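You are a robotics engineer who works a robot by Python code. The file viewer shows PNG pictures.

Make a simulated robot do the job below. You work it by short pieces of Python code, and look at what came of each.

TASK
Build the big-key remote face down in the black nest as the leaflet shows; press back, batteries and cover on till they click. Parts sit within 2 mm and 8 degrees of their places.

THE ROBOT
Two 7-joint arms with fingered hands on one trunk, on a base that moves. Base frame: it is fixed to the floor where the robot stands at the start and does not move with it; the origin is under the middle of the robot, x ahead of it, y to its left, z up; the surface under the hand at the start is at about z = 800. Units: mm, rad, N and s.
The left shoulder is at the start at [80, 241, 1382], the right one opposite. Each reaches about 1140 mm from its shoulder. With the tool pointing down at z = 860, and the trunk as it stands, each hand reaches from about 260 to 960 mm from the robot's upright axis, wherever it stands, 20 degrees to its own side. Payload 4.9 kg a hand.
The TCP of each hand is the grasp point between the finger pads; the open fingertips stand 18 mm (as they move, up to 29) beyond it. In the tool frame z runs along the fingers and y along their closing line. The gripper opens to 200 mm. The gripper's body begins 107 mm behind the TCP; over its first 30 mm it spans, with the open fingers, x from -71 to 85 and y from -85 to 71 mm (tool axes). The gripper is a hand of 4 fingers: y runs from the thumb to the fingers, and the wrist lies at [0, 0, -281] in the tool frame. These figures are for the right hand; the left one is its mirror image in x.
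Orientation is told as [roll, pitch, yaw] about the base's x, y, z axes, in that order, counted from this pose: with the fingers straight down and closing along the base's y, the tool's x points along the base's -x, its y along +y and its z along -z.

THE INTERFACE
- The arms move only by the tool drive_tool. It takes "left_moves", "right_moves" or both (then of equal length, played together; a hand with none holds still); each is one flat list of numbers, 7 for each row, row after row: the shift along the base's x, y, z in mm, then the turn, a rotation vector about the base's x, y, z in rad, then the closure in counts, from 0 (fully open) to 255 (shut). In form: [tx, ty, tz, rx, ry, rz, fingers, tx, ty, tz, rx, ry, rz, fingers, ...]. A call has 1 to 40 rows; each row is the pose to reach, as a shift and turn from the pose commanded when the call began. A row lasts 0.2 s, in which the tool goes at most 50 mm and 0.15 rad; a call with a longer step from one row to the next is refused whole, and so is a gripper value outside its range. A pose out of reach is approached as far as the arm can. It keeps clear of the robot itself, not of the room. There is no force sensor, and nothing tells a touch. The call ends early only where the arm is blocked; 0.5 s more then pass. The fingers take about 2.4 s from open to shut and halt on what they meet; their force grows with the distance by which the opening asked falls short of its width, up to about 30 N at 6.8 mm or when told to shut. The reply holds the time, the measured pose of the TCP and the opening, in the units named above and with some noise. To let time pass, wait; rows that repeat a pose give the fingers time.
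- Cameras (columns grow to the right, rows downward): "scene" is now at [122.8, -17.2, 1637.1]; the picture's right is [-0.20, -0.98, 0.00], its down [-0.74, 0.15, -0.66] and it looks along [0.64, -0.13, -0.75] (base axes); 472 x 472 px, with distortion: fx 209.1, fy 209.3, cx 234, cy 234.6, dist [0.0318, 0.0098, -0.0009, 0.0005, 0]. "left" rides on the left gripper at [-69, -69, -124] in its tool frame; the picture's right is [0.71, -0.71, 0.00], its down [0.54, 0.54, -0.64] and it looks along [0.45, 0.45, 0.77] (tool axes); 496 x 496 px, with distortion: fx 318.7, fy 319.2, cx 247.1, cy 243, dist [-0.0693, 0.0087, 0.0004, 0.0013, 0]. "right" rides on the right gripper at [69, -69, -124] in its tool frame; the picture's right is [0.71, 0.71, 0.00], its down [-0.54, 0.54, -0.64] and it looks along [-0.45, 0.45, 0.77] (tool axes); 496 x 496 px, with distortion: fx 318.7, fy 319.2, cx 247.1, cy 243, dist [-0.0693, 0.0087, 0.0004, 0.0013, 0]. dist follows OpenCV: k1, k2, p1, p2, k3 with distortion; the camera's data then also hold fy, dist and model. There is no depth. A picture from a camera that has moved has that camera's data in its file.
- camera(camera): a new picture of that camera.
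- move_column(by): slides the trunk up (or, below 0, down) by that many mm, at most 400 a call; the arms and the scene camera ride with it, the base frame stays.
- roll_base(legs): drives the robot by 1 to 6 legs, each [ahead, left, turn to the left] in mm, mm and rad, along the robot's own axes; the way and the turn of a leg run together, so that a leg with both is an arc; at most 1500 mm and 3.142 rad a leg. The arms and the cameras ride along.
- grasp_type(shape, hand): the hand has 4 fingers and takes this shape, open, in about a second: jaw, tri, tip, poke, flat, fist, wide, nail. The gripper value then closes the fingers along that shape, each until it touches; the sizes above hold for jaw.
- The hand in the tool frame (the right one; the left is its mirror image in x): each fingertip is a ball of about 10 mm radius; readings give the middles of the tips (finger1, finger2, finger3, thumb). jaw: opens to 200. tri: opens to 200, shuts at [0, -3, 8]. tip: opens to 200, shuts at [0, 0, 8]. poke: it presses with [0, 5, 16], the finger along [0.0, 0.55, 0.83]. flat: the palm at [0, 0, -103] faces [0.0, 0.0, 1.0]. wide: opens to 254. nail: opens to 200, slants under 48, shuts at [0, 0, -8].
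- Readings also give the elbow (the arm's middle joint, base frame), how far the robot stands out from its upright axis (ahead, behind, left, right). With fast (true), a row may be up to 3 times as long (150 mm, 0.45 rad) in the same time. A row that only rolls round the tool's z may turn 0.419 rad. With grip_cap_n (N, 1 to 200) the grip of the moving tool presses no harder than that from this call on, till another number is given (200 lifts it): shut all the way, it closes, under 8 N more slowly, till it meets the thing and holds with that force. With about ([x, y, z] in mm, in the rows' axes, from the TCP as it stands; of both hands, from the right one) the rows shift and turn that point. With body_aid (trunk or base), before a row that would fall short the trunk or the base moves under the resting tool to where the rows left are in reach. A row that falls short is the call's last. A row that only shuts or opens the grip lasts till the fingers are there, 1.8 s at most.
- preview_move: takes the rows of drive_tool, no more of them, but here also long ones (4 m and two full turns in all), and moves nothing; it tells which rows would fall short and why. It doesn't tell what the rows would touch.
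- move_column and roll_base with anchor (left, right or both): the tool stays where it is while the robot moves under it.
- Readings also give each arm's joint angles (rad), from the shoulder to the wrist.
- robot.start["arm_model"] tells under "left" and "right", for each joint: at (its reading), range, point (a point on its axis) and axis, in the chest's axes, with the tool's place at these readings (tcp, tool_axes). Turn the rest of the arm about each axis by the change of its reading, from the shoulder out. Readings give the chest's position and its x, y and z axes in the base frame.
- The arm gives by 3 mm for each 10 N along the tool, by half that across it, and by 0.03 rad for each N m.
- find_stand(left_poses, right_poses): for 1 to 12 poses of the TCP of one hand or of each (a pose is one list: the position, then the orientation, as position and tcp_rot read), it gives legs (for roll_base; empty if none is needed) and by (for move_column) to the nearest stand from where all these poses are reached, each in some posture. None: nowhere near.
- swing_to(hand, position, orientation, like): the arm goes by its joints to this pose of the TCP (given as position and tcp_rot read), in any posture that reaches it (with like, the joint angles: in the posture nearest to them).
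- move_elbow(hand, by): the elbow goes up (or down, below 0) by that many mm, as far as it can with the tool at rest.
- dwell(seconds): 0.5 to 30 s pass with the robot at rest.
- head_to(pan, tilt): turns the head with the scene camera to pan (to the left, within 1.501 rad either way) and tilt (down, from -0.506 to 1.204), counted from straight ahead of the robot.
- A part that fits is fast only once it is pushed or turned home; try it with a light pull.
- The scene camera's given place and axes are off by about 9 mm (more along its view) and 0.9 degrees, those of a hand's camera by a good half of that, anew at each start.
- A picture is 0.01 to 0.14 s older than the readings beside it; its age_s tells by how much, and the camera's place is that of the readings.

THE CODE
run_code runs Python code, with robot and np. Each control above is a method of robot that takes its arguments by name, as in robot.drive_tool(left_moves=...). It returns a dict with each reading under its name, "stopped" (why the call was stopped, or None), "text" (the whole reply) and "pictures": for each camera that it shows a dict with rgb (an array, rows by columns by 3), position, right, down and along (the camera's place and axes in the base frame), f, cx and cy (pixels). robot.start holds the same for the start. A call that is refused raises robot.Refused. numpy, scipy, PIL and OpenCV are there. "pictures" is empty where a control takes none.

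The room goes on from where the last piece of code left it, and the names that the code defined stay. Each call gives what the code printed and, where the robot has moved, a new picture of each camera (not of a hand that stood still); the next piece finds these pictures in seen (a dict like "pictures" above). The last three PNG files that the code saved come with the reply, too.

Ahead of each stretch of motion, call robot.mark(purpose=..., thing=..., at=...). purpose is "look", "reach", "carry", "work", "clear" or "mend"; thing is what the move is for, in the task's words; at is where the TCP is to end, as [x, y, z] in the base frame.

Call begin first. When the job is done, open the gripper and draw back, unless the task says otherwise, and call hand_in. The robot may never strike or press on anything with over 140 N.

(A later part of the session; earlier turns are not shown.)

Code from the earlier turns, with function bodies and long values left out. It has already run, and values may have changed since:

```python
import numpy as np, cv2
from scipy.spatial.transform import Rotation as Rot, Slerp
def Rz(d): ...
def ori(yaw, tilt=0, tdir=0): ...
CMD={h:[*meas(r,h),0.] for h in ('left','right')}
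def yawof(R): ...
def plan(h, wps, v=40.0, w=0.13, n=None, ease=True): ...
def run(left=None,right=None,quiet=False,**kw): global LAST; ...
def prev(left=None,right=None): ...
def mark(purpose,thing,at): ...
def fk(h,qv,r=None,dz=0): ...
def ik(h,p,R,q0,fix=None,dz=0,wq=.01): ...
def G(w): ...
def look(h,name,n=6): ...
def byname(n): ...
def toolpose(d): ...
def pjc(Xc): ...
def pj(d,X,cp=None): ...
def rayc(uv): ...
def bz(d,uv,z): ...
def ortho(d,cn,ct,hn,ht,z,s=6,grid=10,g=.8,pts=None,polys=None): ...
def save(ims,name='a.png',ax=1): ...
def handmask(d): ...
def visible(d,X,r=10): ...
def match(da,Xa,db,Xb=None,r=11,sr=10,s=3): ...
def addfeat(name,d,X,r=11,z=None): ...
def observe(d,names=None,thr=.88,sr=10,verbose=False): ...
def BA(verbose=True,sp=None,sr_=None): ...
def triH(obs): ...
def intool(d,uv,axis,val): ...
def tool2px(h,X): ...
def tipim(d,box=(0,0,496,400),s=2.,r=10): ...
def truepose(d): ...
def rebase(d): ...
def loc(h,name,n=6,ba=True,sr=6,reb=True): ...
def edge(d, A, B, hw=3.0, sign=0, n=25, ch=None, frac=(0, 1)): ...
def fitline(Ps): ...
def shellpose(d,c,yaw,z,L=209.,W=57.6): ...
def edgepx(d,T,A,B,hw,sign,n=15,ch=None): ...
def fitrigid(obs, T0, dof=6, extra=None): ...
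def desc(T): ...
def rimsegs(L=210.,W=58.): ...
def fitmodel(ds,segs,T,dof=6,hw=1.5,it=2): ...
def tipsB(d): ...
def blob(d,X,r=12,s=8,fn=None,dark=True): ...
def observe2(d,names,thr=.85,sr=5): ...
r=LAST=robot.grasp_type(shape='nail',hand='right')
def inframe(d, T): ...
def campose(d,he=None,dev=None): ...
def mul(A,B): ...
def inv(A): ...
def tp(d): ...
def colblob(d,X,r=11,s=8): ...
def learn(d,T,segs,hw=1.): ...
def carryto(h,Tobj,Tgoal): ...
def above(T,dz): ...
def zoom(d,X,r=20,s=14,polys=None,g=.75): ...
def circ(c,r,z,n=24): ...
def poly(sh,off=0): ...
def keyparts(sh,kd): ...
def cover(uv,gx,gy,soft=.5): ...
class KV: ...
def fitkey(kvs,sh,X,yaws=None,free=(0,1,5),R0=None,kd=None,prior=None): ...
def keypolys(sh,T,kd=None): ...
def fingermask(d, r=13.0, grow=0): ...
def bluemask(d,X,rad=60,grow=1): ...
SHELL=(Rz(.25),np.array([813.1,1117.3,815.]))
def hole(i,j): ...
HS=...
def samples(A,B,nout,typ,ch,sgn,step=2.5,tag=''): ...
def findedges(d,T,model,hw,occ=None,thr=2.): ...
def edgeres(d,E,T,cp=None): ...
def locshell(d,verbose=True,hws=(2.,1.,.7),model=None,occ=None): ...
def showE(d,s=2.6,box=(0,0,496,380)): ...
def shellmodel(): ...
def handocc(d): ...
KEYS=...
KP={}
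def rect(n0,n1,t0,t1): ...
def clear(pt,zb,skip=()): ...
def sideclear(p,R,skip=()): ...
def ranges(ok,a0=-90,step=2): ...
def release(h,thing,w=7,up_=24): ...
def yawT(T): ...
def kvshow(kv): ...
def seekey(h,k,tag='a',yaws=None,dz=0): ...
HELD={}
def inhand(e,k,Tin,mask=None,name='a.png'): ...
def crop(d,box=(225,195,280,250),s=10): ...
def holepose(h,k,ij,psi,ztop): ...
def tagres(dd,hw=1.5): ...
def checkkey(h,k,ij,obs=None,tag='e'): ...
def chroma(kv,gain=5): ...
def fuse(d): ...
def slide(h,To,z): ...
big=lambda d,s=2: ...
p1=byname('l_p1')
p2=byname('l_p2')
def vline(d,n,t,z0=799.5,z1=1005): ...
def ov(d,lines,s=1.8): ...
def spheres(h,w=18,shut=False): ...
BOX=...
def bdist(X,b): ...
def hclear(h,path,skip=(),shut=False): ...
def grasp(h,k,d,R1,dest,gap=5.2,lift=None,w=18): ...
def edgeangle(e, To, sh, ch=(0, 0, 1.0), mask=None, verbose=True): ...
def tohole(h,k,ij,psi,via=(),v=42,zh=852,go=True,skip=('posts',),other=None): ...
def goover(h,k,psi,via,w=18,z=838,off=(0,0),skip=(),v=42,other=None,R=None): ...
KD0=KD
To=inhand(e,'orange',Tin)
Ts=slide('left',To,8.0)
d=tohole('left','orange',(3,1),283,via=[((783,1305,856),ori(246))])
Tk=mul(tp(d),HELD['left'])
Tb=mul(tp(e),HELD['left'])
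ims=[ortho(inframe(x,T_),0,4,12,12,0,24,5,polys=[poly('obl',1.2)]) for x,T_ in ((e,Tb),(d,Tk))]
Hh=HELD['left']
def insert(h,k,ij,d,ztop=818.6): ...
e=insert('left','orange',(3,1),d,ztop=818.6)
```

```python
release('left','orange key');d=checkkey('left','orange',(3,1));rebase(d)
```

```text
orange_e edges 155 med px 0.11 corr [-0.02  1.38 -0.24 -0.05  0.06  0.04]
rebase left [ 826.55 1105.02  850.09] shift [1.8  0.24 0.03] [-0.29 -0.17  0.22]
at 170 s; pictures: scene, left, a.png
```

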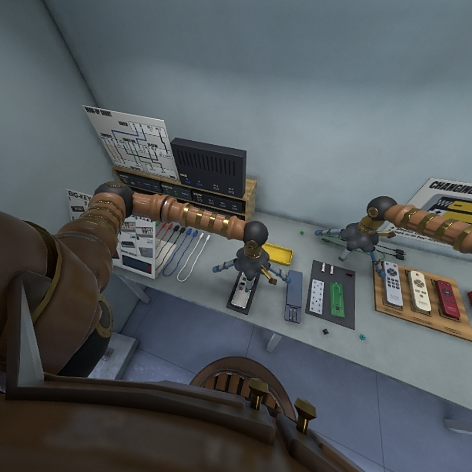

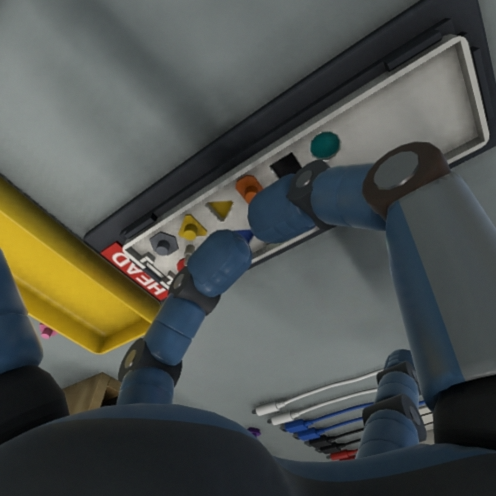

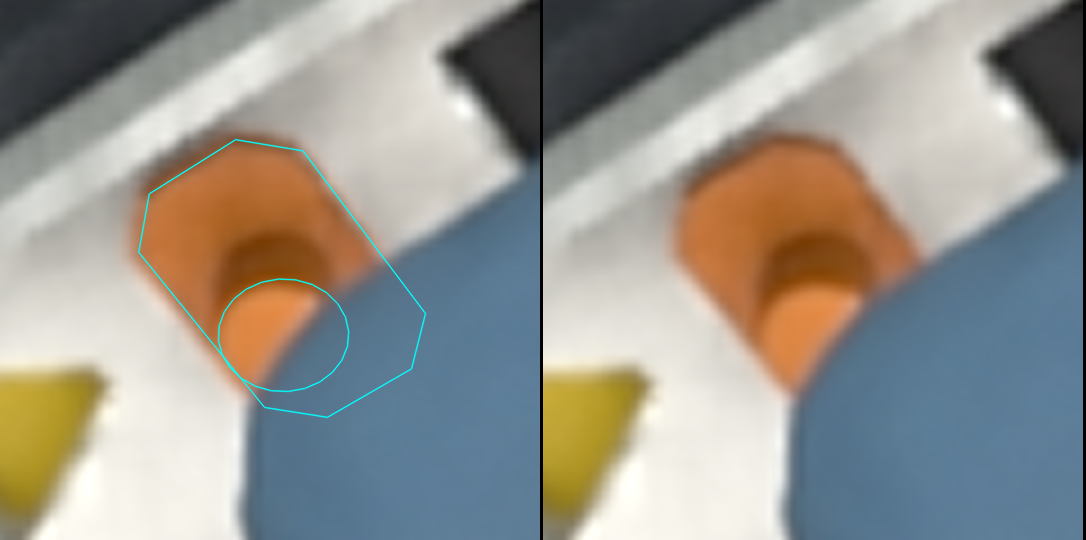

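```python
BOX['shelf']=((1092,1206,790),(1260,1900,1005));BOX['tv']=((1090,1228,1005),(1260,1560,1075));BOX['plugs']=((962,1362,790),(1008,1860,812))
def tippose(h,i,X,R,tips=None):
    t=np.array((tips if tips is not None else LAST[h+'_fingertips'])[i],float);return np.array(X,float)-R@t
print(LAST['left_fingertips'])
Rk=ori(237,10,237);u=np.array([np.cos(np.radians(57)),np.sin(np.radians(57)),0]);Xb=KP['blue2'][1]
ph=tippose('left',2,Xb+u*20+[0,0,30],Rk);print(ph,Rk[:,0])
pl=plan('left',[((870,1170,865),ori(275),G(7)),((972,1400,885),ori(250,4,240),G(7)),(ph+[0,-45,12],ori(239,9,238),G(7)),(ph,Rk,G(7))],v=45)
print(len(pl),hclear('left',pl));prev(left=pl)
for s_ in (0,30,58): print(hclear('left',[(ph-[0,0,24.7]-u*s_,Rk,G(7))]))
print(hclear('left',[(np.array([1013,1644,811.]),ori(245),G(7))]))
```

```text
[[-145.2, -0.3, -13.0], [0.3, 14.1, -8.5], [145.3, 0.5, -13.3], [-0.4, -12.4, -7.3]]
[ 979.91 1579.56  848.13] [ 0.54  0.83 -0.17]
13 {'posts': (20.5, 0), 'shelf': (21.5, 12), 'tv': (34.9, 10), 'leaf': (6.3, 10), 'card': (38.5, 11), 'plugs': (34.0, 12)}
left every row is in reach
left fingertips at the last pose, as now bent (base frame): [[1630.0, 542.0, 887.0], [1769.0, 570.0, 858.0], [1904.0, 625.0, 838.0], [1762.0, 596.0, 857.0]]
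{'shelf': (21.5, 0), 'tv': (49.4, 0), 'card': (48.5, 0), 'leaf': (7.2, 0), 'leafbase': (50.4, 0), 'plugs': (9.3, 0)}
{'shelf': (37.9, 0), 'leaf': (-9.1, 0), 'leafbase': (37.5, 0), 'plugs': (9.3, 0)}
{'shelf': (53.1, 0), 'leaf': (-24.4, 0), 'leafbase': (27.6, 0), 'plugs': (7.4, 0)}
{'shelf': (5.0, 0), 'card': (40.4, 0), 'leaf': (31.3, 0), 'leafbase': (48.1, 0), 'plugs': (-3.0, 0)}
at 170 s; pictures: scene
```

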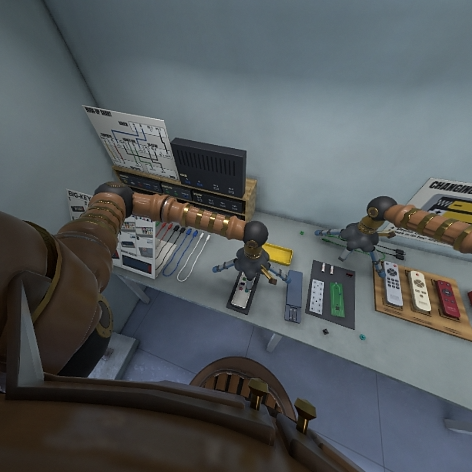

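```python
for nm,u1,u2 in (('fin base',(283,445),(310,371)),('fin top',(288,668),(317,530)),('corner',(474,494),(470,417)),('base corner',(326,382),(346,314)),('fin2',(157,563),(196,484))):
    print(nm,triH([(p1,np.array(u1)/1.8),(p2,np.array(u2)/1.8)]),bz(p1,np.array(u1)/1.8,802))
def tri_pts(a,b,c,n=30): return np.array([np.array(a)+(np.array(b)-a)*i/n+(np.array(c)-a)*j/n for i in range(n+1) for j in range(n+1-i)],float)
board=np.array([[705+161*s_,t_,800+262*s_] for s_ in np.linspace(0,1,40) for t_ in np.linspace(1494,1910,50)])
LEAF=np.vstack([board]+[tri_pts(np.array([705,t_,802.]),(884,t_,802),(850,t_,1035)) for t_ in (1580,1820)])
from scipy.spatial import cKDTree
LT=cKDTree(LEAF);BOX.pop('leaf',None);_hc=hclear
def armpts(h,p,R,q0):
    q_,er=ik(h,p,R,q0);o=fk(h,q_);return q_,er,o
def hclear(h,path,skip=(),shut=False):
    out=_hc(h,path,skip,shut)
    for i,(p,R,g) in enumerate(path):
        S=spheres(h,200*(1-g/255),shut or g>253);X=S[:,:3]@R.T+p;dd=(LT.query(X)[0]-S[:,3]).min()-3
        if dd<out.get('leaf',(60,))[0]: out['leaf']=(round(float(dd),1),i)
    return out
print(hclear('left',pl))
for s_ in (0,30,58): print(hclear('left',[(ph-[0,0,24.7]-u*s_,Rk,G(7))]))
save([ov(p1,[LEAF[2000:2031],board[::50],board[-50:],[(884,1580,802),(850,1580,1035)],[(884,1820,802),(850,1820,1035)]])],'a.png')
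```

```text
fin base (array([ 873.61, 1587.1 ,  796.66]), array([0.61, 0.61])) [ 875.98 1582.65  802.  ]
fin top (array([ 822.51, 1577.8 , 1007.69]), array([0.96, 0.96])) [ 628.99 1930.68  802.  ]
corner (array([ 694.8 , 1504.33,  793.56]), array([0.51, 0.51])) [ 700.9  1498.32  802.  ]
base corner (array([ 885.79, 1508.39,  783.41]), array([0.33, 0.33])) [ 891.06 1495.97  802.  ]
fin2 (array([ 879.82, 1826.25,  812.65]), array([0.79, 0.79])) [ 877.04 1842.41  802.  ]
{'posts': (20.5, 0), 'shelf': (21.5, 12), 'tv': (34.9, 10), 'card': (38.5, 11), 'plugs': (34.0, 12), 'leaf': (14.9, 12)}
{'shelf': (21.5, 0), 'tv': (49.4, 0), 'card': (48.5, 0), 'leafbase': (50.4, 0), 'plugs': (9.3, 0), 'leaf': (11.3, 0)}
{'shelf': (37.9, 0), 'leafbase': (37.5, 0), 'plugs': (9.3, 0), 'leaf': (8.1, 0)}
{'shelf': (53.1, 0), 'leafbase': (27.6, 0), 'plugs': (7.4, 0), 'leaf': (6.3, 0)}
at 170 s; pictures: a.png
```

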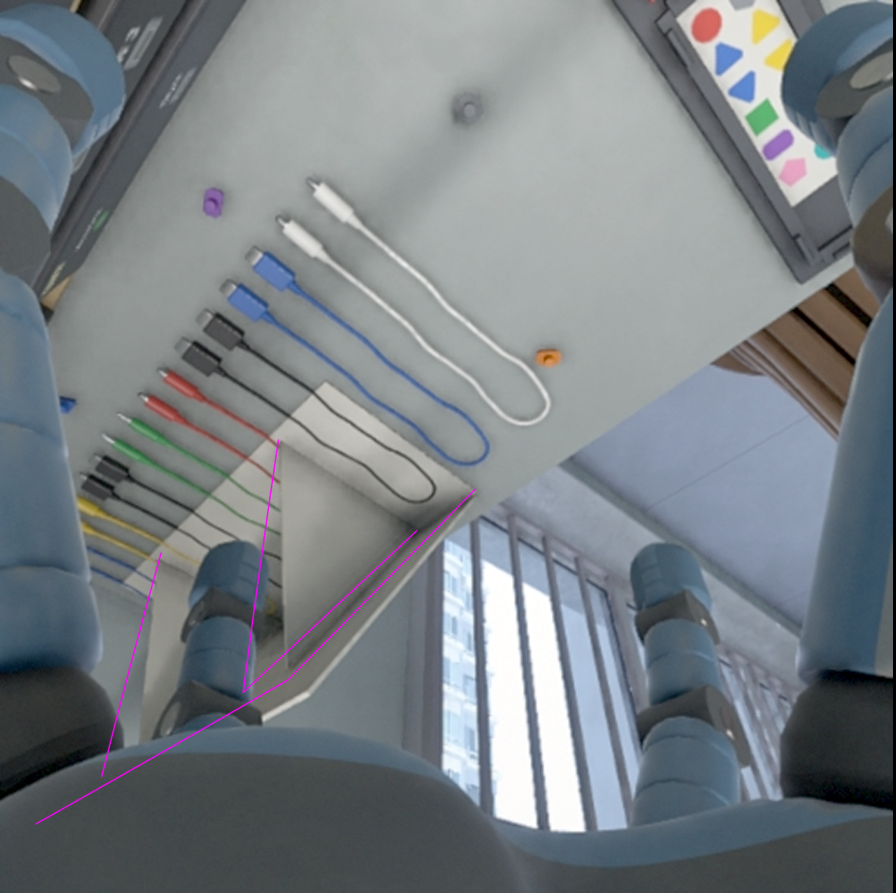

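```python
board=np.array([[700+155*s_,t_,800+262*s_] for s_ in np.linspace(0,1,40) for t_ in np.linspace(1494,1910,50)])
LEAF=np.vstack([board]+[tri_pts(np.array([705,t_,802.]),(880,t_,802),(828,t_,1015)) for t_ in (1580,1830)]);LT=cKDTree(LEAF)
mark('reach','blue key',ph-[0,0,25])
run(left=pl+pl[-1:],grip_cap_n=10)
d=look('left','blue2_r0');fuse(d);Xt=tp(d)[0]@d['tips'][2]+tp(d)[1];print(Xt,d['tips'])
save([zoom(d,Xb,40,10,keypolys('tri',KP['blue2'])[:2])],'a.png')
```

```text
left pos [ 979.47 1578.12  850.  ] err [-0.45 -1.44  1.87] rerr [-0.04 -0.11 -0.03] yaw -123.0 w 6.7 q [ 1.19  1.38 -1.89  1.28  1.63 -1.28 -0.49] elb [ 614. 1632. 1278.]
t 173.6 stopped None {"left joints allow a turn about the tool's z of": [2.443, -3.491]}
[1059.52 1699.96  836.36] [[-145.6    0.1  -12.5]
 [   0.3   14.1   -8.5]
 [ 145.3    0.5  -13.3]
 [  -0.4  -12.4   -7.3]]
at 174 s; pictures: scene, left, a.png
```

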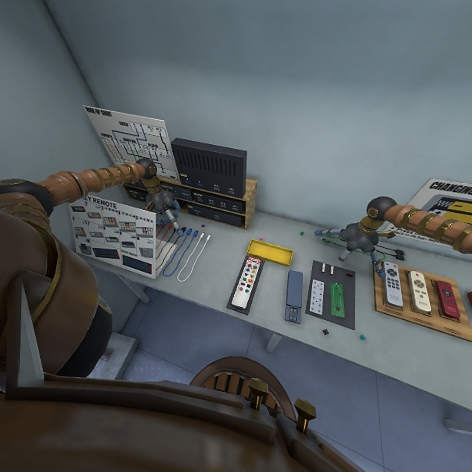

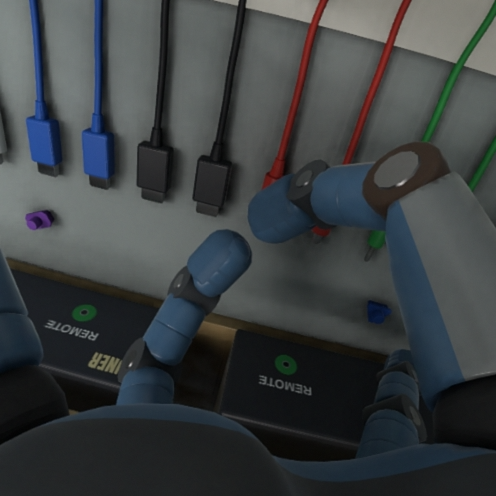

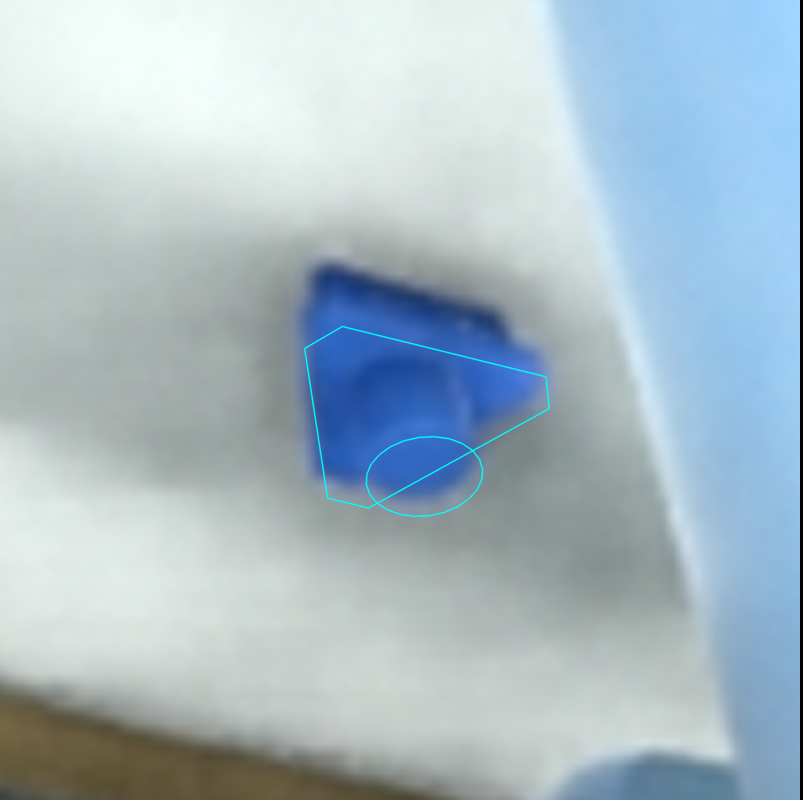

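```python
def refit(d,k,X=None,yaws=None,mask=None,kd=None):
    X=np.array(KP[k][1] if X is None else X,float);sh=KEYS[k][0]
    for it in range(2):
        kv=KV(d,X,1-(handocc(d)*0 if mask is None else mask));T,e_=fitkey([kv],sh,X,yaws=yaws if it==0 else [yawT(T)],kd=kd);X=T[1]
    print(k,desc(T),'rms %.1f'%e_);return T,kv
m=np.zeros((496,496),np.uint8);cv2.fillPoly(m,[np.array([(385,230),(400,300),(412,352),(380,352),(380,400),(496,400),(496,150)],np.int32)],1)
Tb,kv=refit(d,'blue2',bz(d,np.array([377.5,311.]),806),yaws=[0,10,-10],mask=m)
Tp,kv2=refit(d,'purple',bz(d,np.array([39,219.]),806),yaws=[24])
save([zoom(d,Tb[1],30,9,keypolys('tri',Tb)),zoom(d,Tp[1],30,9,keypolys('obl',Tp))],'a.png')
save([ortho(d,1030,1560,85,170,803,4,20,polys=[keypolys('tri',Tb)[0],keypolys('obl',Tp)[0]])],'b.png')
print('wood',bz(d,np.array([[10,258],[150,297],[300,333],[385,355.]]),799.5))
print('box',bz(d,np.array([[14,270],[130,300],[238,329],[380,362.]]),811.5))
```

```text
blue2 pos [1047.23 1683.22  806.  ] roll 0.00 pitch 0.00 yaw -2.59 rms 4.9
purple pos [1041.94 1429.    806.  ] roll 0.00 pitch 0.00 yaw 23.76 rms 7.4
wood [[1093.75 1390.06  799.5 ]
 [1095.05 1513.9   799.5 ]
 [1092.7  1639.99  799.5 ]
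 [1094.45 1714.23  799.5 ]]
box [[1093.07 1403.27  811.5 ]
 [1091.19 1502.1   811.5 ]
 [1092.38 1589.61  811.5 ]
 [1090.71 1705.39  811.5 ]]
at 174 s; pictures: a.png, b.png
```

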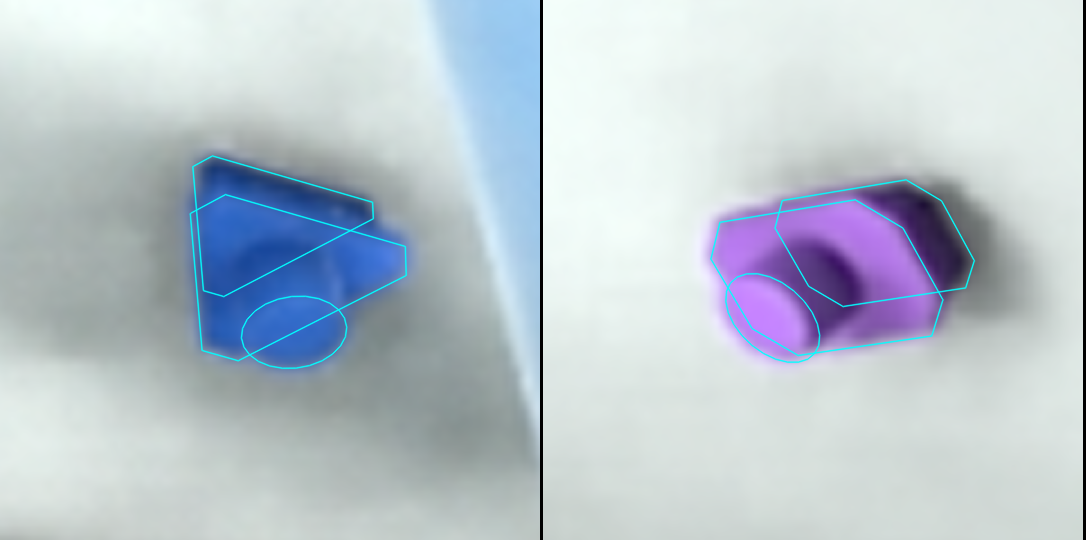

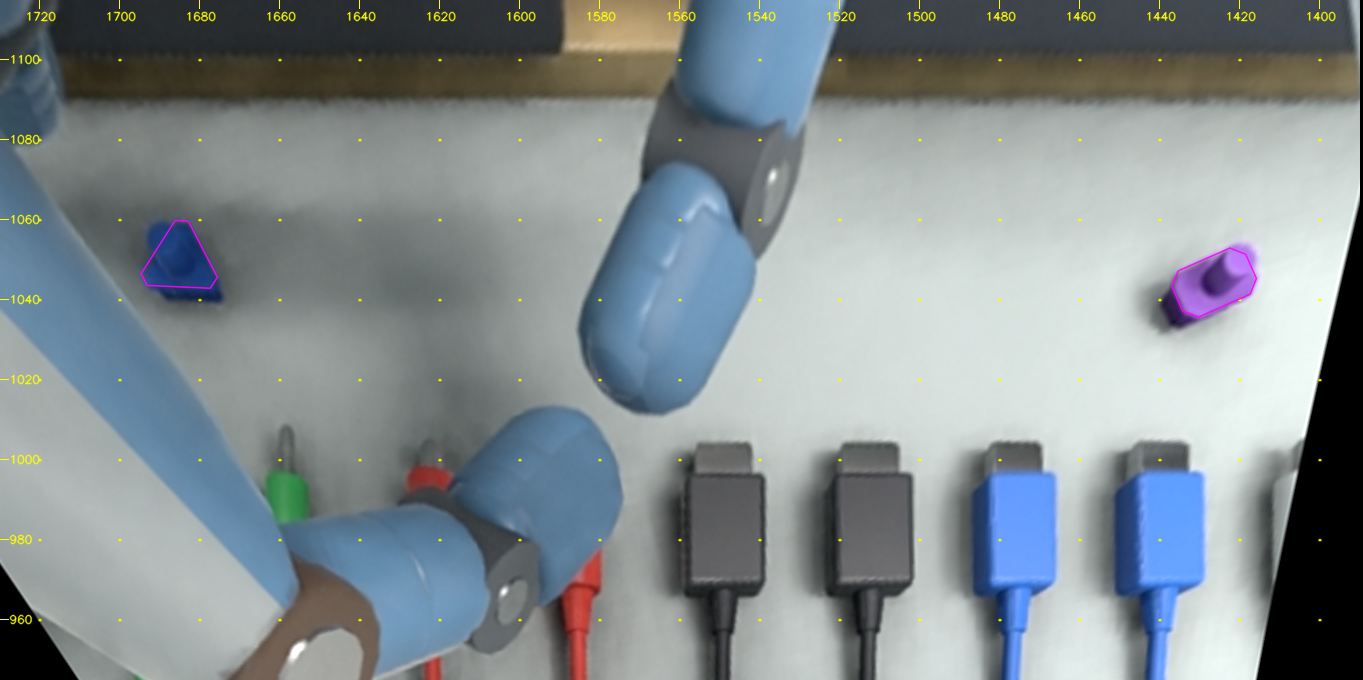

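```python
KP['blue2']=Tb;KP['purple']=Tp;rebase(d)
tgt=np.array([1012,1639,806.]);u=Tb[1]-tgt;u/=np.linalg.norm(u)
tips=d['tips'].copy();at=lambda X,z:tippose('left',2,[X[0],X[1],z],Rk,tips)
b0=Tb[1]+u*21.5
mark('work','blue key',at(tgt+u*16,811.5))
path=[(at(b0,z),Rk,G(7)) for z in (829,819,813.5)]+[(at(b0-u*s_,811.6),Rk,G(7)) for s_ in (1.5,6,12,19,26,31,33)]
print(hclear('left',path));run(left=path)
d=look('left','blue2_r1');fuse(d);Xt=tp(d)[0]@d['tips'][2]+tp(d)[1];print(Xt,d['tips'][2])
Xe=Tb[1]-u*27.5;save([zoom(d,Xe,40,10,keypolys('tri',(Tb[0],Xe))[:2])],'a.png')
```

```text
rebase left [ 979.78 1578.34  848.18] shift [-0.14 -1.22  0.05] [ 0.05 -0.15 -0.05]
{'shelf': (20.4, 0), 'tv': (39.7, 0), 'card': (40.6, 0), 'plugs': (9.6, 3), 'leafbase': (35.5, 9), 'leaf': (20.7, 9)}
left pos [ 960.33 1552.99  826.1 ] err [-0.13  0.44  2.37] rerr [ 0.06 -0.17 -0.03] yaw -123.0 w 6.7 q [ 1.21  1.36 -1.93  1.37  1.59 -1.24 -0.42] elb [ 603. 1637. 1271.]
t 175.9 stopped None {"left joints allow a turn about the tool's z of": [2.443, -3.665]}
[1040.2  1675.05  811.89] [145.3   0.5 -13.3]
at 176 s; pictures: scene, left, a.png
```

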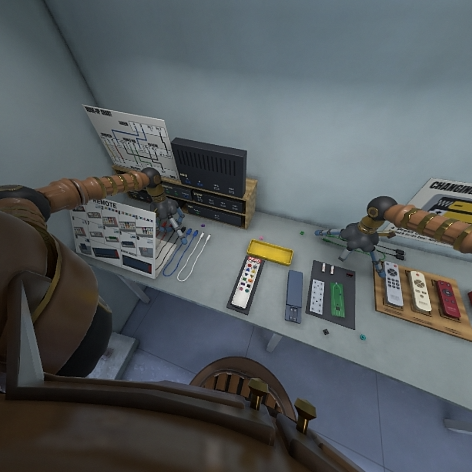

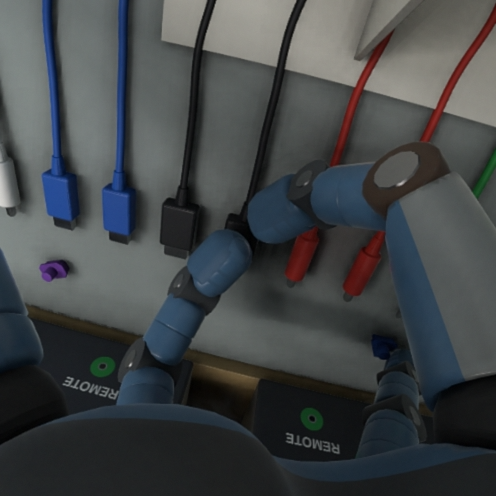

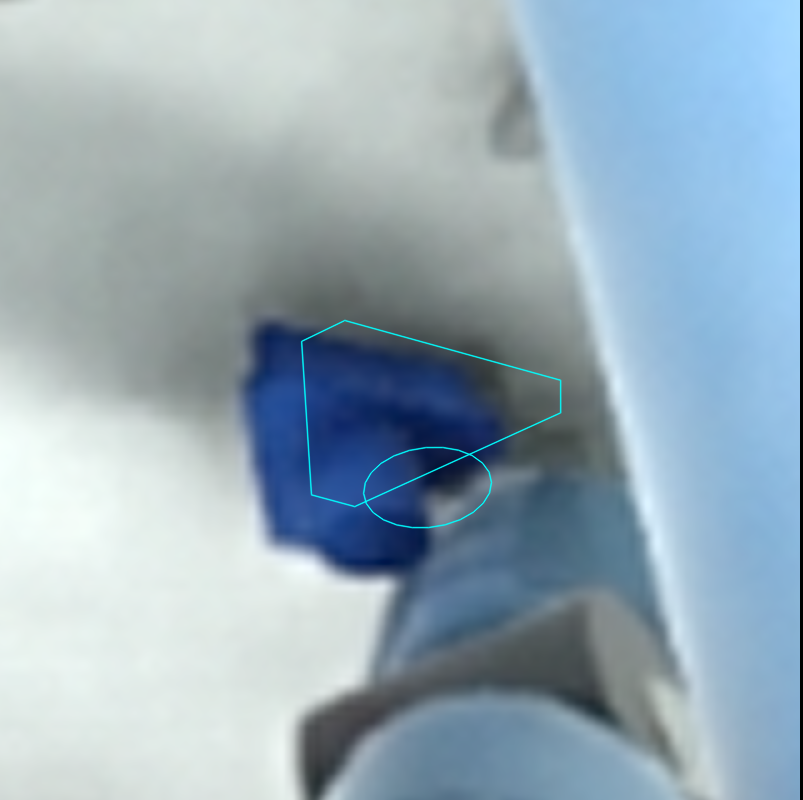

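```python
def sidemask():
    m=np.zeros((496,496),np.uint8);cv2.fillPoly(m,[np.array([(385,230),(398,300),(408,350),(396,348),(389,353),(383,365),(376,376),(376,400),(496,400),(496,150)],np.int32)],1);return m
T1,kv=refit(d,'blue2',bz(d,np.array([383,346.]),806),yaws=[0,10,-10,20],mask=sidemask())
print('key-tip',T1[1]-Xt,np.degrees(np.arctan2(*(Xt-T1[1])[1::-1])))
Tp1,_=refit(d,'purple',yaws=[24])
save([zoom(d,T1[1],30,9,keypolys('tri',T1)),kvshow(kv),zoom(d,Xt,40,7,[circ((0,0),10,0)+Xt])],'a.png')
```

```text
blue2 pos [1035.82 1661.09  806.  ] roll 0.00 pitch 0.00 yaw -0.60 rms 6.0
key-tip [ -4.38 -13.96  -5.89] 72.593675304326
purple pos [1042.04 1429.7   806.  ] roll 0.00 pitch 0.00 yaw 23.10 rms 7.4
at 176 s; pictures: a.png
```

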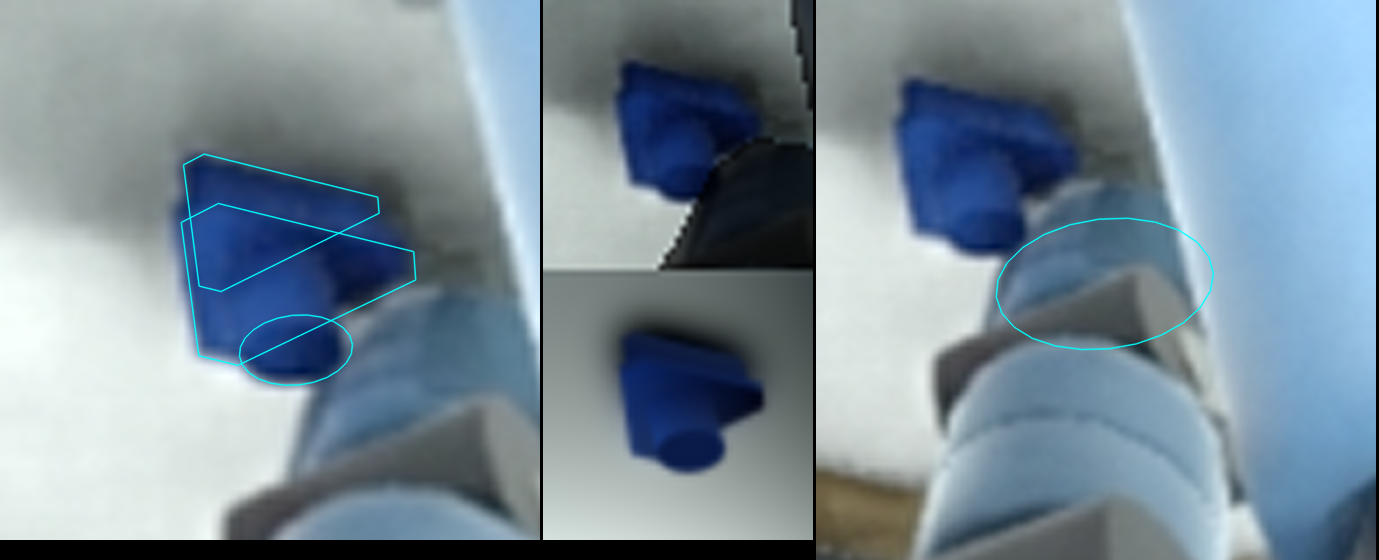

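```python
rebase(d);K=np.array([1035.5,1660.6,806]);dv=lambda a:np.array([np.cos(np.radians(a)),np.sin(np.radians(a)),0])
b0=K+dv(38)*16.5
path=[(at(K+dv(57)*17.5,811.6),Rk,G(7)),(at(K+dv(40)*17.5,811.6),Rk,G(7))]+[(at(b0-dv(40)*s_,811.6),Rk,G(7)) for s_ in (1,6,12,17,20)]
print(hclear('left',path));run(left=path)
d=look('left','blue2_r2');fuse(d);Xt=tp(d)[0]@d['tips'][2]+tp(d)[1];print(Xt,d['tips'][2])
T1,kv=refit(d,'blue2',np.r_[(Xt-dv(45)*14.7)[:2],806],yaws=[0,15,-15,30],mask=sidemask())
print('key-tip',T1[1]-Xt,np.degrees(np.arctan2(*(Xt-T1[1])[1::-1])))
save([zoom(d,T1[1],40,8,keypolys('tri',T1)),kvshow(kv)],'a.png')
```

```text
rebase left [ 960.39 1553.46  823.58] shift [-0.06  0.9  -0.16] [ 0.13 -0.13 -0.08]
{'shelf': (32.2, 1), 'tv': (56.3, 1), 'leafbase': (30.9, 6), 'plugs': (9.6, 0), 'card': (58.9, 1), 'leaf': (20.4, 6)}
left pos [ 953.14 1535.25  824.7 ] err [-0.43 -0.98  0.97] rerr [-0.15  0.23 -0.07] yaw -123.1 w 6.7 q [ 1.22  1.36 -1.95  1.41  1.58 -1.23 -0.38] elb [ 603. 1636. 1268.]
t 177.7 stopped None {"left joints allow a turn about the tool's z of": [2.618, -3.316]}
[1033.48 1657.3   810.8 ] [145.3   0.5 -13.3]
blue2 pos [1020.44 1647.19  806.  ] roll 0.00 pitch 0.00 yaw -17.10 rms 3.8
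key-tip [-13.03 -10.11  -4.8 ] 37.80655268114795
at 178 s; pictures: scene, left, a.png
```

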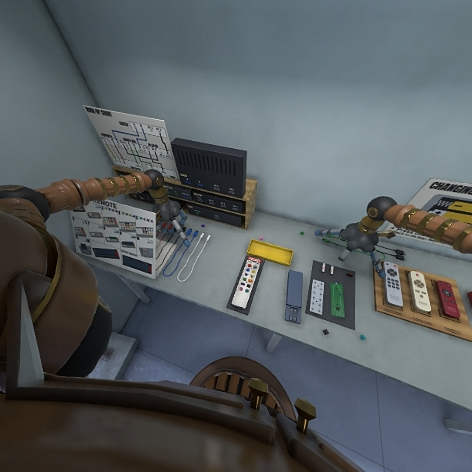

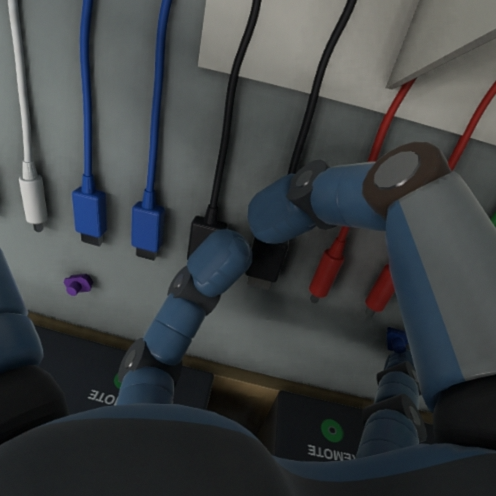

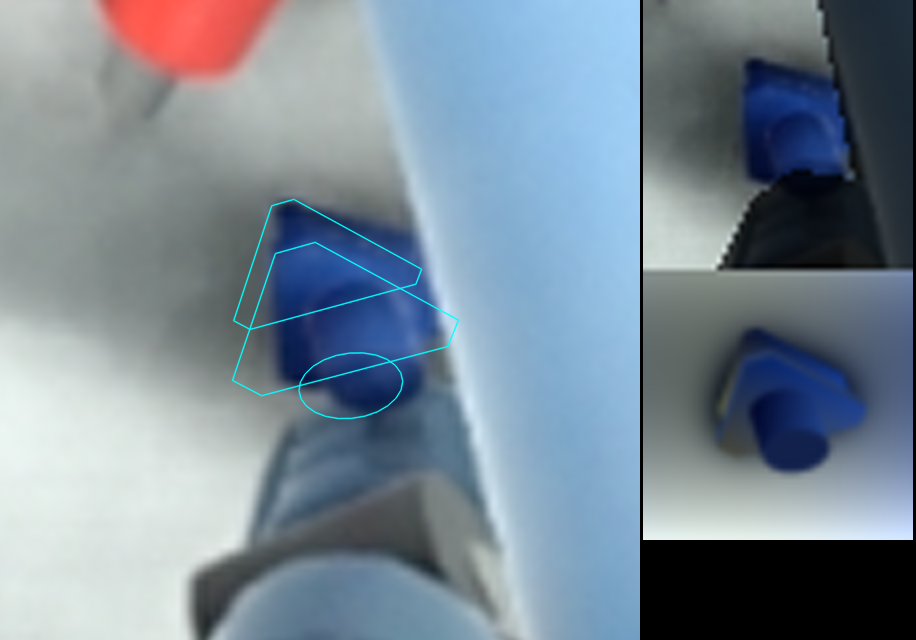

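```python
u0=pj(d,T1[1]);x0,y0=int(u0[0])-40,int(u0[1])-40;px=lambda x,y:np.array([x0+(x+.5)/8-.5,y0+(y+.5)/8-.5])
K=bz(d,px(372,379),812.4);print(K,bz(d,px(283,203),800),bz(d,px(150,112),804))
print(Xt,np.linalg.norm((Xt-K)[:2]),np.degrees(np.arctan2(*(Xt-K)[1::-1])))
K[2]=806;save([zoom(d,T1[1],40,8,keypolys('tri',(Rz(0),K)))],'a.png')
```

```text
[1019.16 1648.42  812.4 ] [1014.15 1641.37  800.  ] [1004.7  1624.59  804.  ]
[1033.48 1657.3   810.8 ] 16.842760410320853 31.815638269016834
at 178 s; pictures: a.png
```

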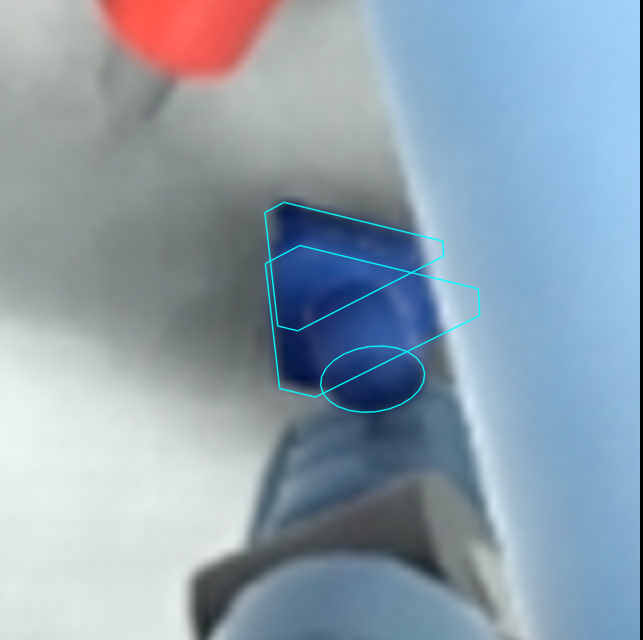

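```python
rebase(d);Ke=np.array([1012.4,1641.4,806]);be=Ke+dv(46)*15.2
path=[(at(K+dv(44)*17,812.2),Rk,G(7)),(at(K+dv(47)*14.5,812.2),Rk,G(7)),(at(be+dv(46)*4,812.2),Rk,G(7)),(at(be,812.2),Rk,G(7)),(at(be,812.2),Rk,G(7)),(at(be+dv(50)*4,818),Rk,G(7)),(at(be+dv(50)*9,830),Rk,G(7))]
run(left=path,quiet=True)
KP['blue2']=(Rz(-3),Ke)
goover('left','blue2',245,[((985,1595,850),ori(242,4,240))],w=7,off=(-3,1),z=840)
d=look('left','blue2_a');fuse(d);save([zoom(d,Ke,40,9,keypolys('tri',KP['blue2']))],'a.png')
```

```text
rebase left [ 953.76 1535.76  823.61] shift [ 0.19 -0.47 -0.12] [-0.13  0.29 -0.08]
5 {'shelf': (8.6, 4), 'tv': (40.8, 2), 'leafbase': (51.7, 0), 'plugs': (26.0, 0), 'card': (23.9, 4), 'leaf': (25.7, 0)}
left pos [1007.76 1642.19  841.3 ] err [-1.64 -0.21  1.3 ] rerr [-0.23  0.17 -0.31] yaw -115.3 w 6.7 q [ 1.17  1.4  -1.92  1.21  1.52 -1.18 -0.37] elb [ 622. 1627. 1282.]
t 181.1 stopped None {"left joints allow a turn about the tool's z of": [2.618, -3.316]}
at 181 s; pictures: scene, left, a.png
```

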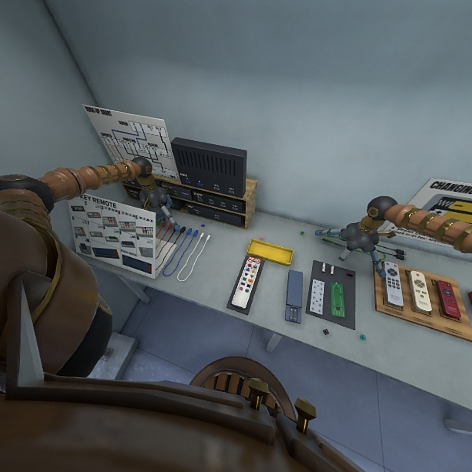

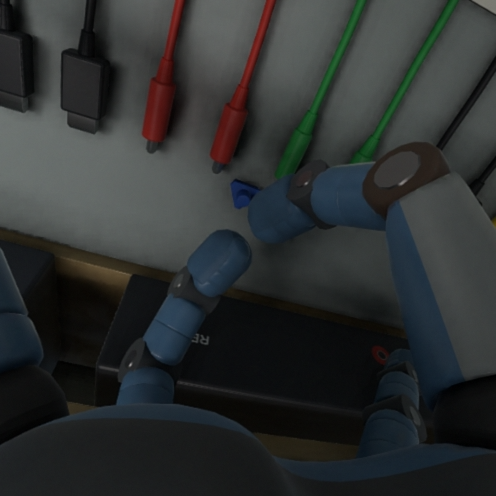

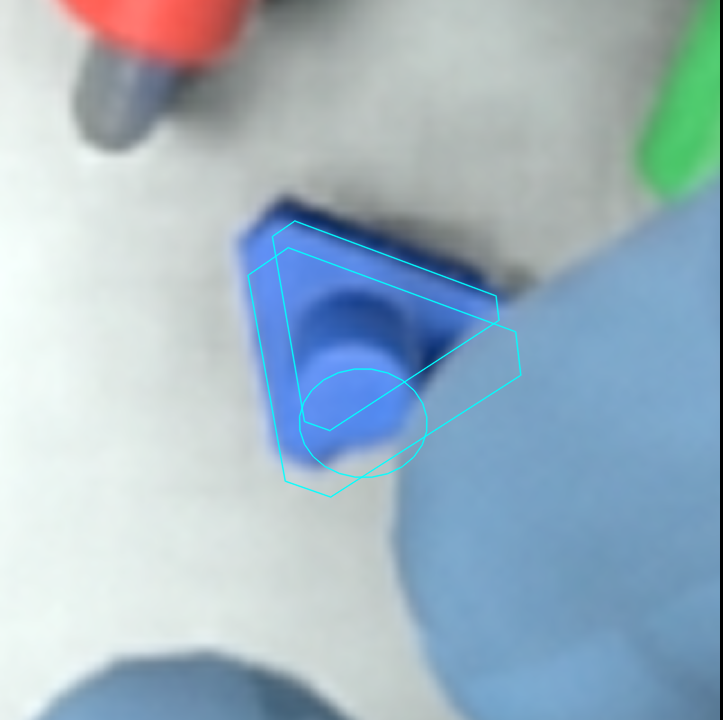

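```python
def thumbmask(d,grow=2):
    # from a picture with the same opening and a bare background
    ref=byname('yel2_a');m=bluemask(ref,None,grow=grow);return np.maximum(m,fingermask(d,11))
Tb,kv=refit(d,'blue2',[1010,1640,806],yaws=[-3],mask=thumbmask(d));KP['blue2']=Tb
save([zoom(d,Tb[1],30,9,keypolys('tri',Tb)),kvshow(kv)],'b.png')
print('box',bz(d,np.array([[135,275],[300,317],[400,340.]]),811.5))
assert abs(Tb[1][0]-1010)<2.5
e,Tin=grasp('left','blue2',d,ori(245),hole(2,0),gap=5.5,w=7,lift=[(0,0,4),(0,0,11),(-2,-1,20),(-6,-4,30),(-11,-10,38)])
To=inhand(e,'blue2',Tin);g=byname('blue2_g');print(g['p'],toolpose(g)[0],g['cp']);edgeangle(e,To,'tri',ch=(1.,0,0))
```

```text
blue2 pos [1010.67 1640.43  806.  ] roll 0.00 pitch 0.00 yaw -2.20 rms 5.4
box [[1092.49 1590.01  811.5 ]
 [1094.91 1716.06  811.5 ]
 [1095.12 1810.22  811.5 ]]
rebase left [1008.08 1643.08  840.4 ] shift [-1.32  0.68  0.4 ] [-0.15  0.19 -0.25]
left pos [ 999.84 1630.61  851.5 ] err [0.18 0.18 2.7 ] rerr [-0.02 -0.31  0.26] yaw -114.7 w 1.0 q [ 1.2   1.41 -1.92  1.29  1.5  -1.18 -0.3 ] elb [ 613. 1634. 1294.]
t 185.0 stopped None {"left joints allow a turn about the tool's z of": [2.618, -3.316]}
[[-120.6, -0.9, 3.3], [-0.5, 11.4, -7.7], [132.3, 0.1, -2.1], [0.0, -9.8, -6.9]]
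expected in hand [-0.35 -1.4   5.  ]
in hand [ 0.09 -0.07  5.  ] turned by -2.3 rms 1.5 tips mid 0.8
[1012.18 1640.02  812.6 ] [1011.94 1640.31  811.81] [1010.67 1640.43  810.8 ]
side 4 len 7.2 off -0.00 turn 0.4 res 0.019
at 185 s; pictures: scene, left, b.png, a.png
```

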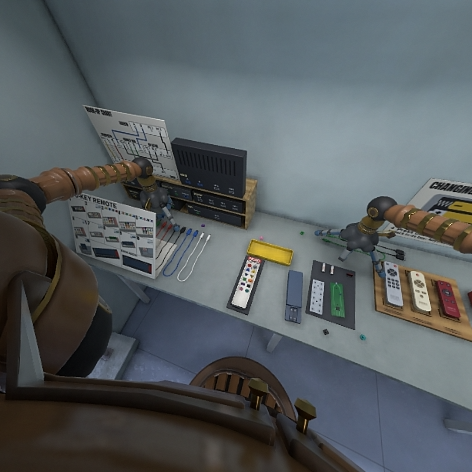

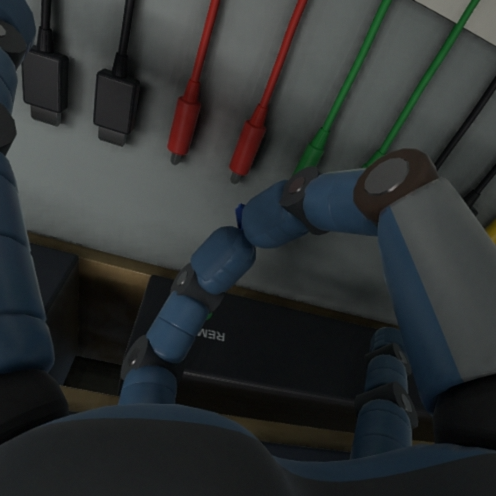

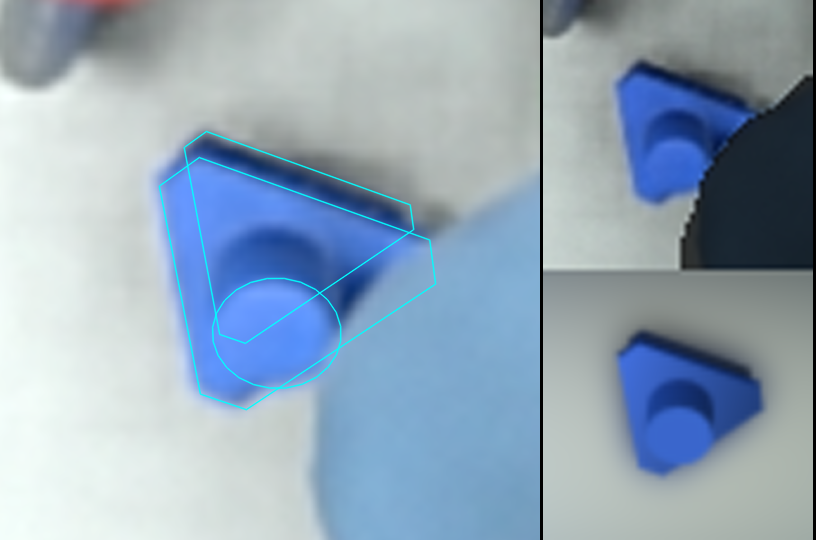

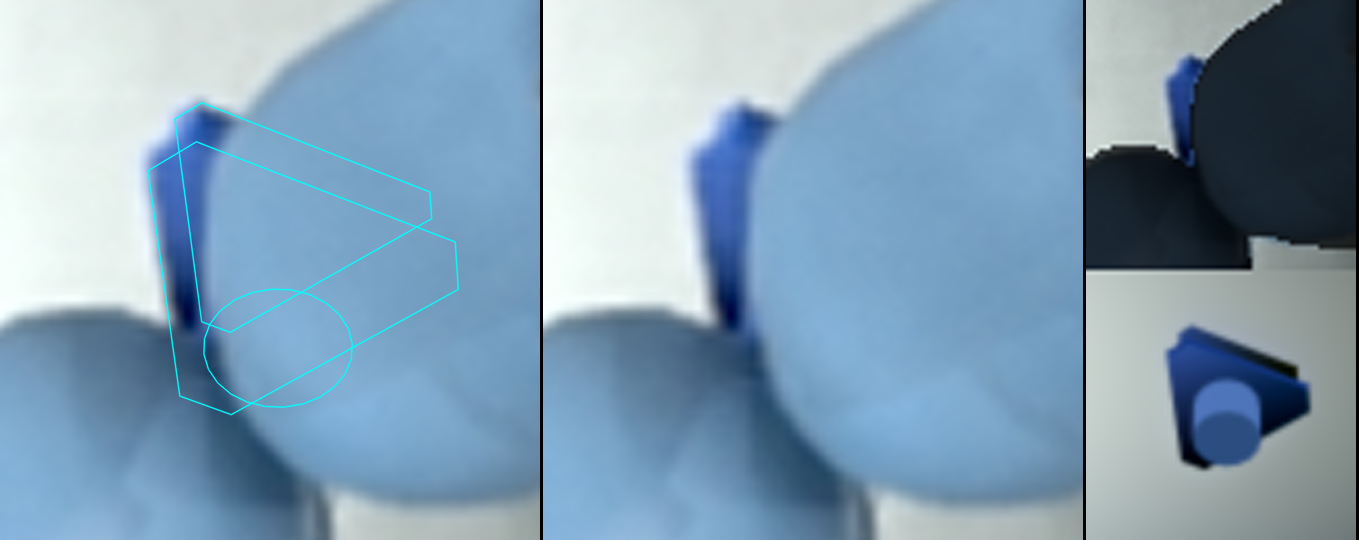

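```python
HELD['left']=slide('left',(To[0]@Rz(.5),To[1]),5.8);print(HELD['left'][1]);rebase(e)
d=tohole('left','blue2',(2,0),310,via=[((985,1540,868),ori(250)),((955,1370,870),ori(268))],v=45)
```

```text
[0.5  0.34 5.8 ]
rebase left [ 999.66 1630.35  849.79] shift [-0.   -0.09  0.99] [ 0.11 -0.3   0.32]
goal [ 847.59 1129.33  831.3 ] yaw -50.5 side (15.62994384765625, 'trayN')
15 {'shelf': (23.6, 0), 'tv': (32.0, 1), 'card': (31.2, 0), 'leafbase': (58.5, 0), 'plugs': (30.2, 0), 'tray': (13.5, 14), 'leaf': (42.7, 0)}
left pos [ 848.53 1127.51  832.  ] err [ 0.94 -1.82  0.7 ] rerr [-0.22  0.32 -0.36] yaw -50.9 w 0.7 q [ 0.84  1.16 -1.96  2.06  1.03 -1.45  2.02] elb [ 715. 1515. 1187.]
t 189.1 stopped None {"left joints allow a turn about the tool's z of": [5.411, -1.571]}
blue2_c edges 80 med px 0.10 corr [-0.75 -0.95 -0.5  -0.02 -0.07  0.08]
key pos [ 847.49 1128.21  824.3 ] roll 0.13 pitch 0.27 yaw 60.00 off [-0.05 -1.74  9.3 ]
at 189 s; pictures: scene, left, a.png
```

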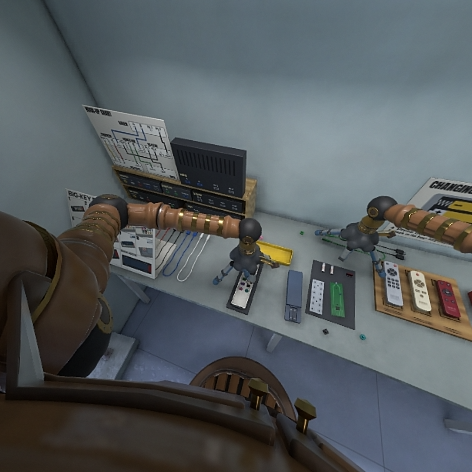

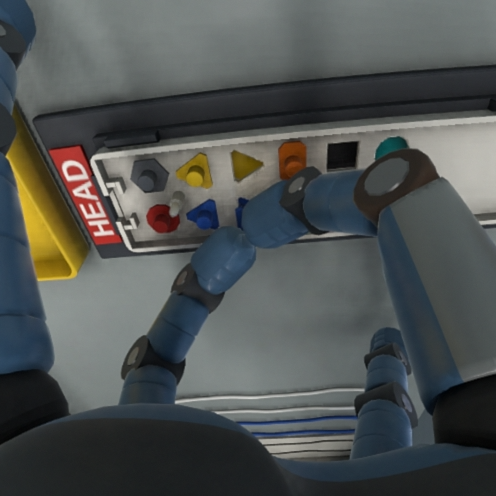

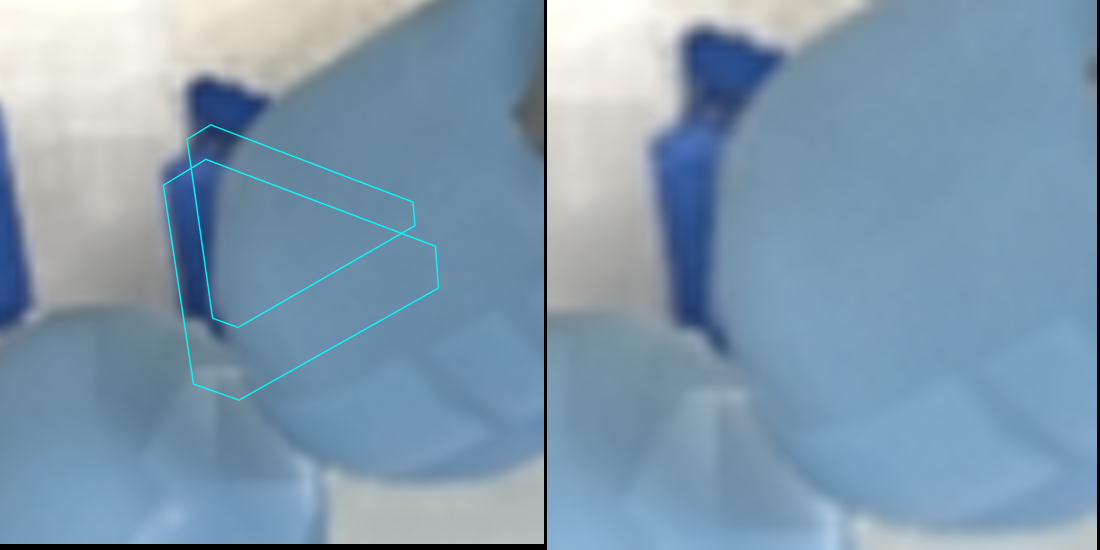

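```python
def holepolys(ijs=None,off=0,z=0):
    out=[]
    for ij,(sh,y0) in HS.items():
        if ijs and ij not in ijs: continue
        Pp=poly(sh,off);out.append(np.c_[Pp,np.full(len(Pp),z)]@(SHELL[0]@Rz(y0)).T+hole(*ij))
    return out
tagres(d);Tk=mul(tp(d),HELD['left'])
save([zoom(d,hole(2,1)+[5,6,0],70,7,holepolys()+keypolys('tri',Tk)[::2])],'a.png');save([showE(d,2.2,(0,60,496,300))],'b.png')
```

```text
{'bot-1': (33, 0.0), 'heado': (12, 0.19), 'rimi-1': (13, 0.57), 'rimo1': (2, 1.15), 'x0': (20, -1.19), 'x1': (21, -0.05)}
at 189 s; pictures: a.png, b.png
```

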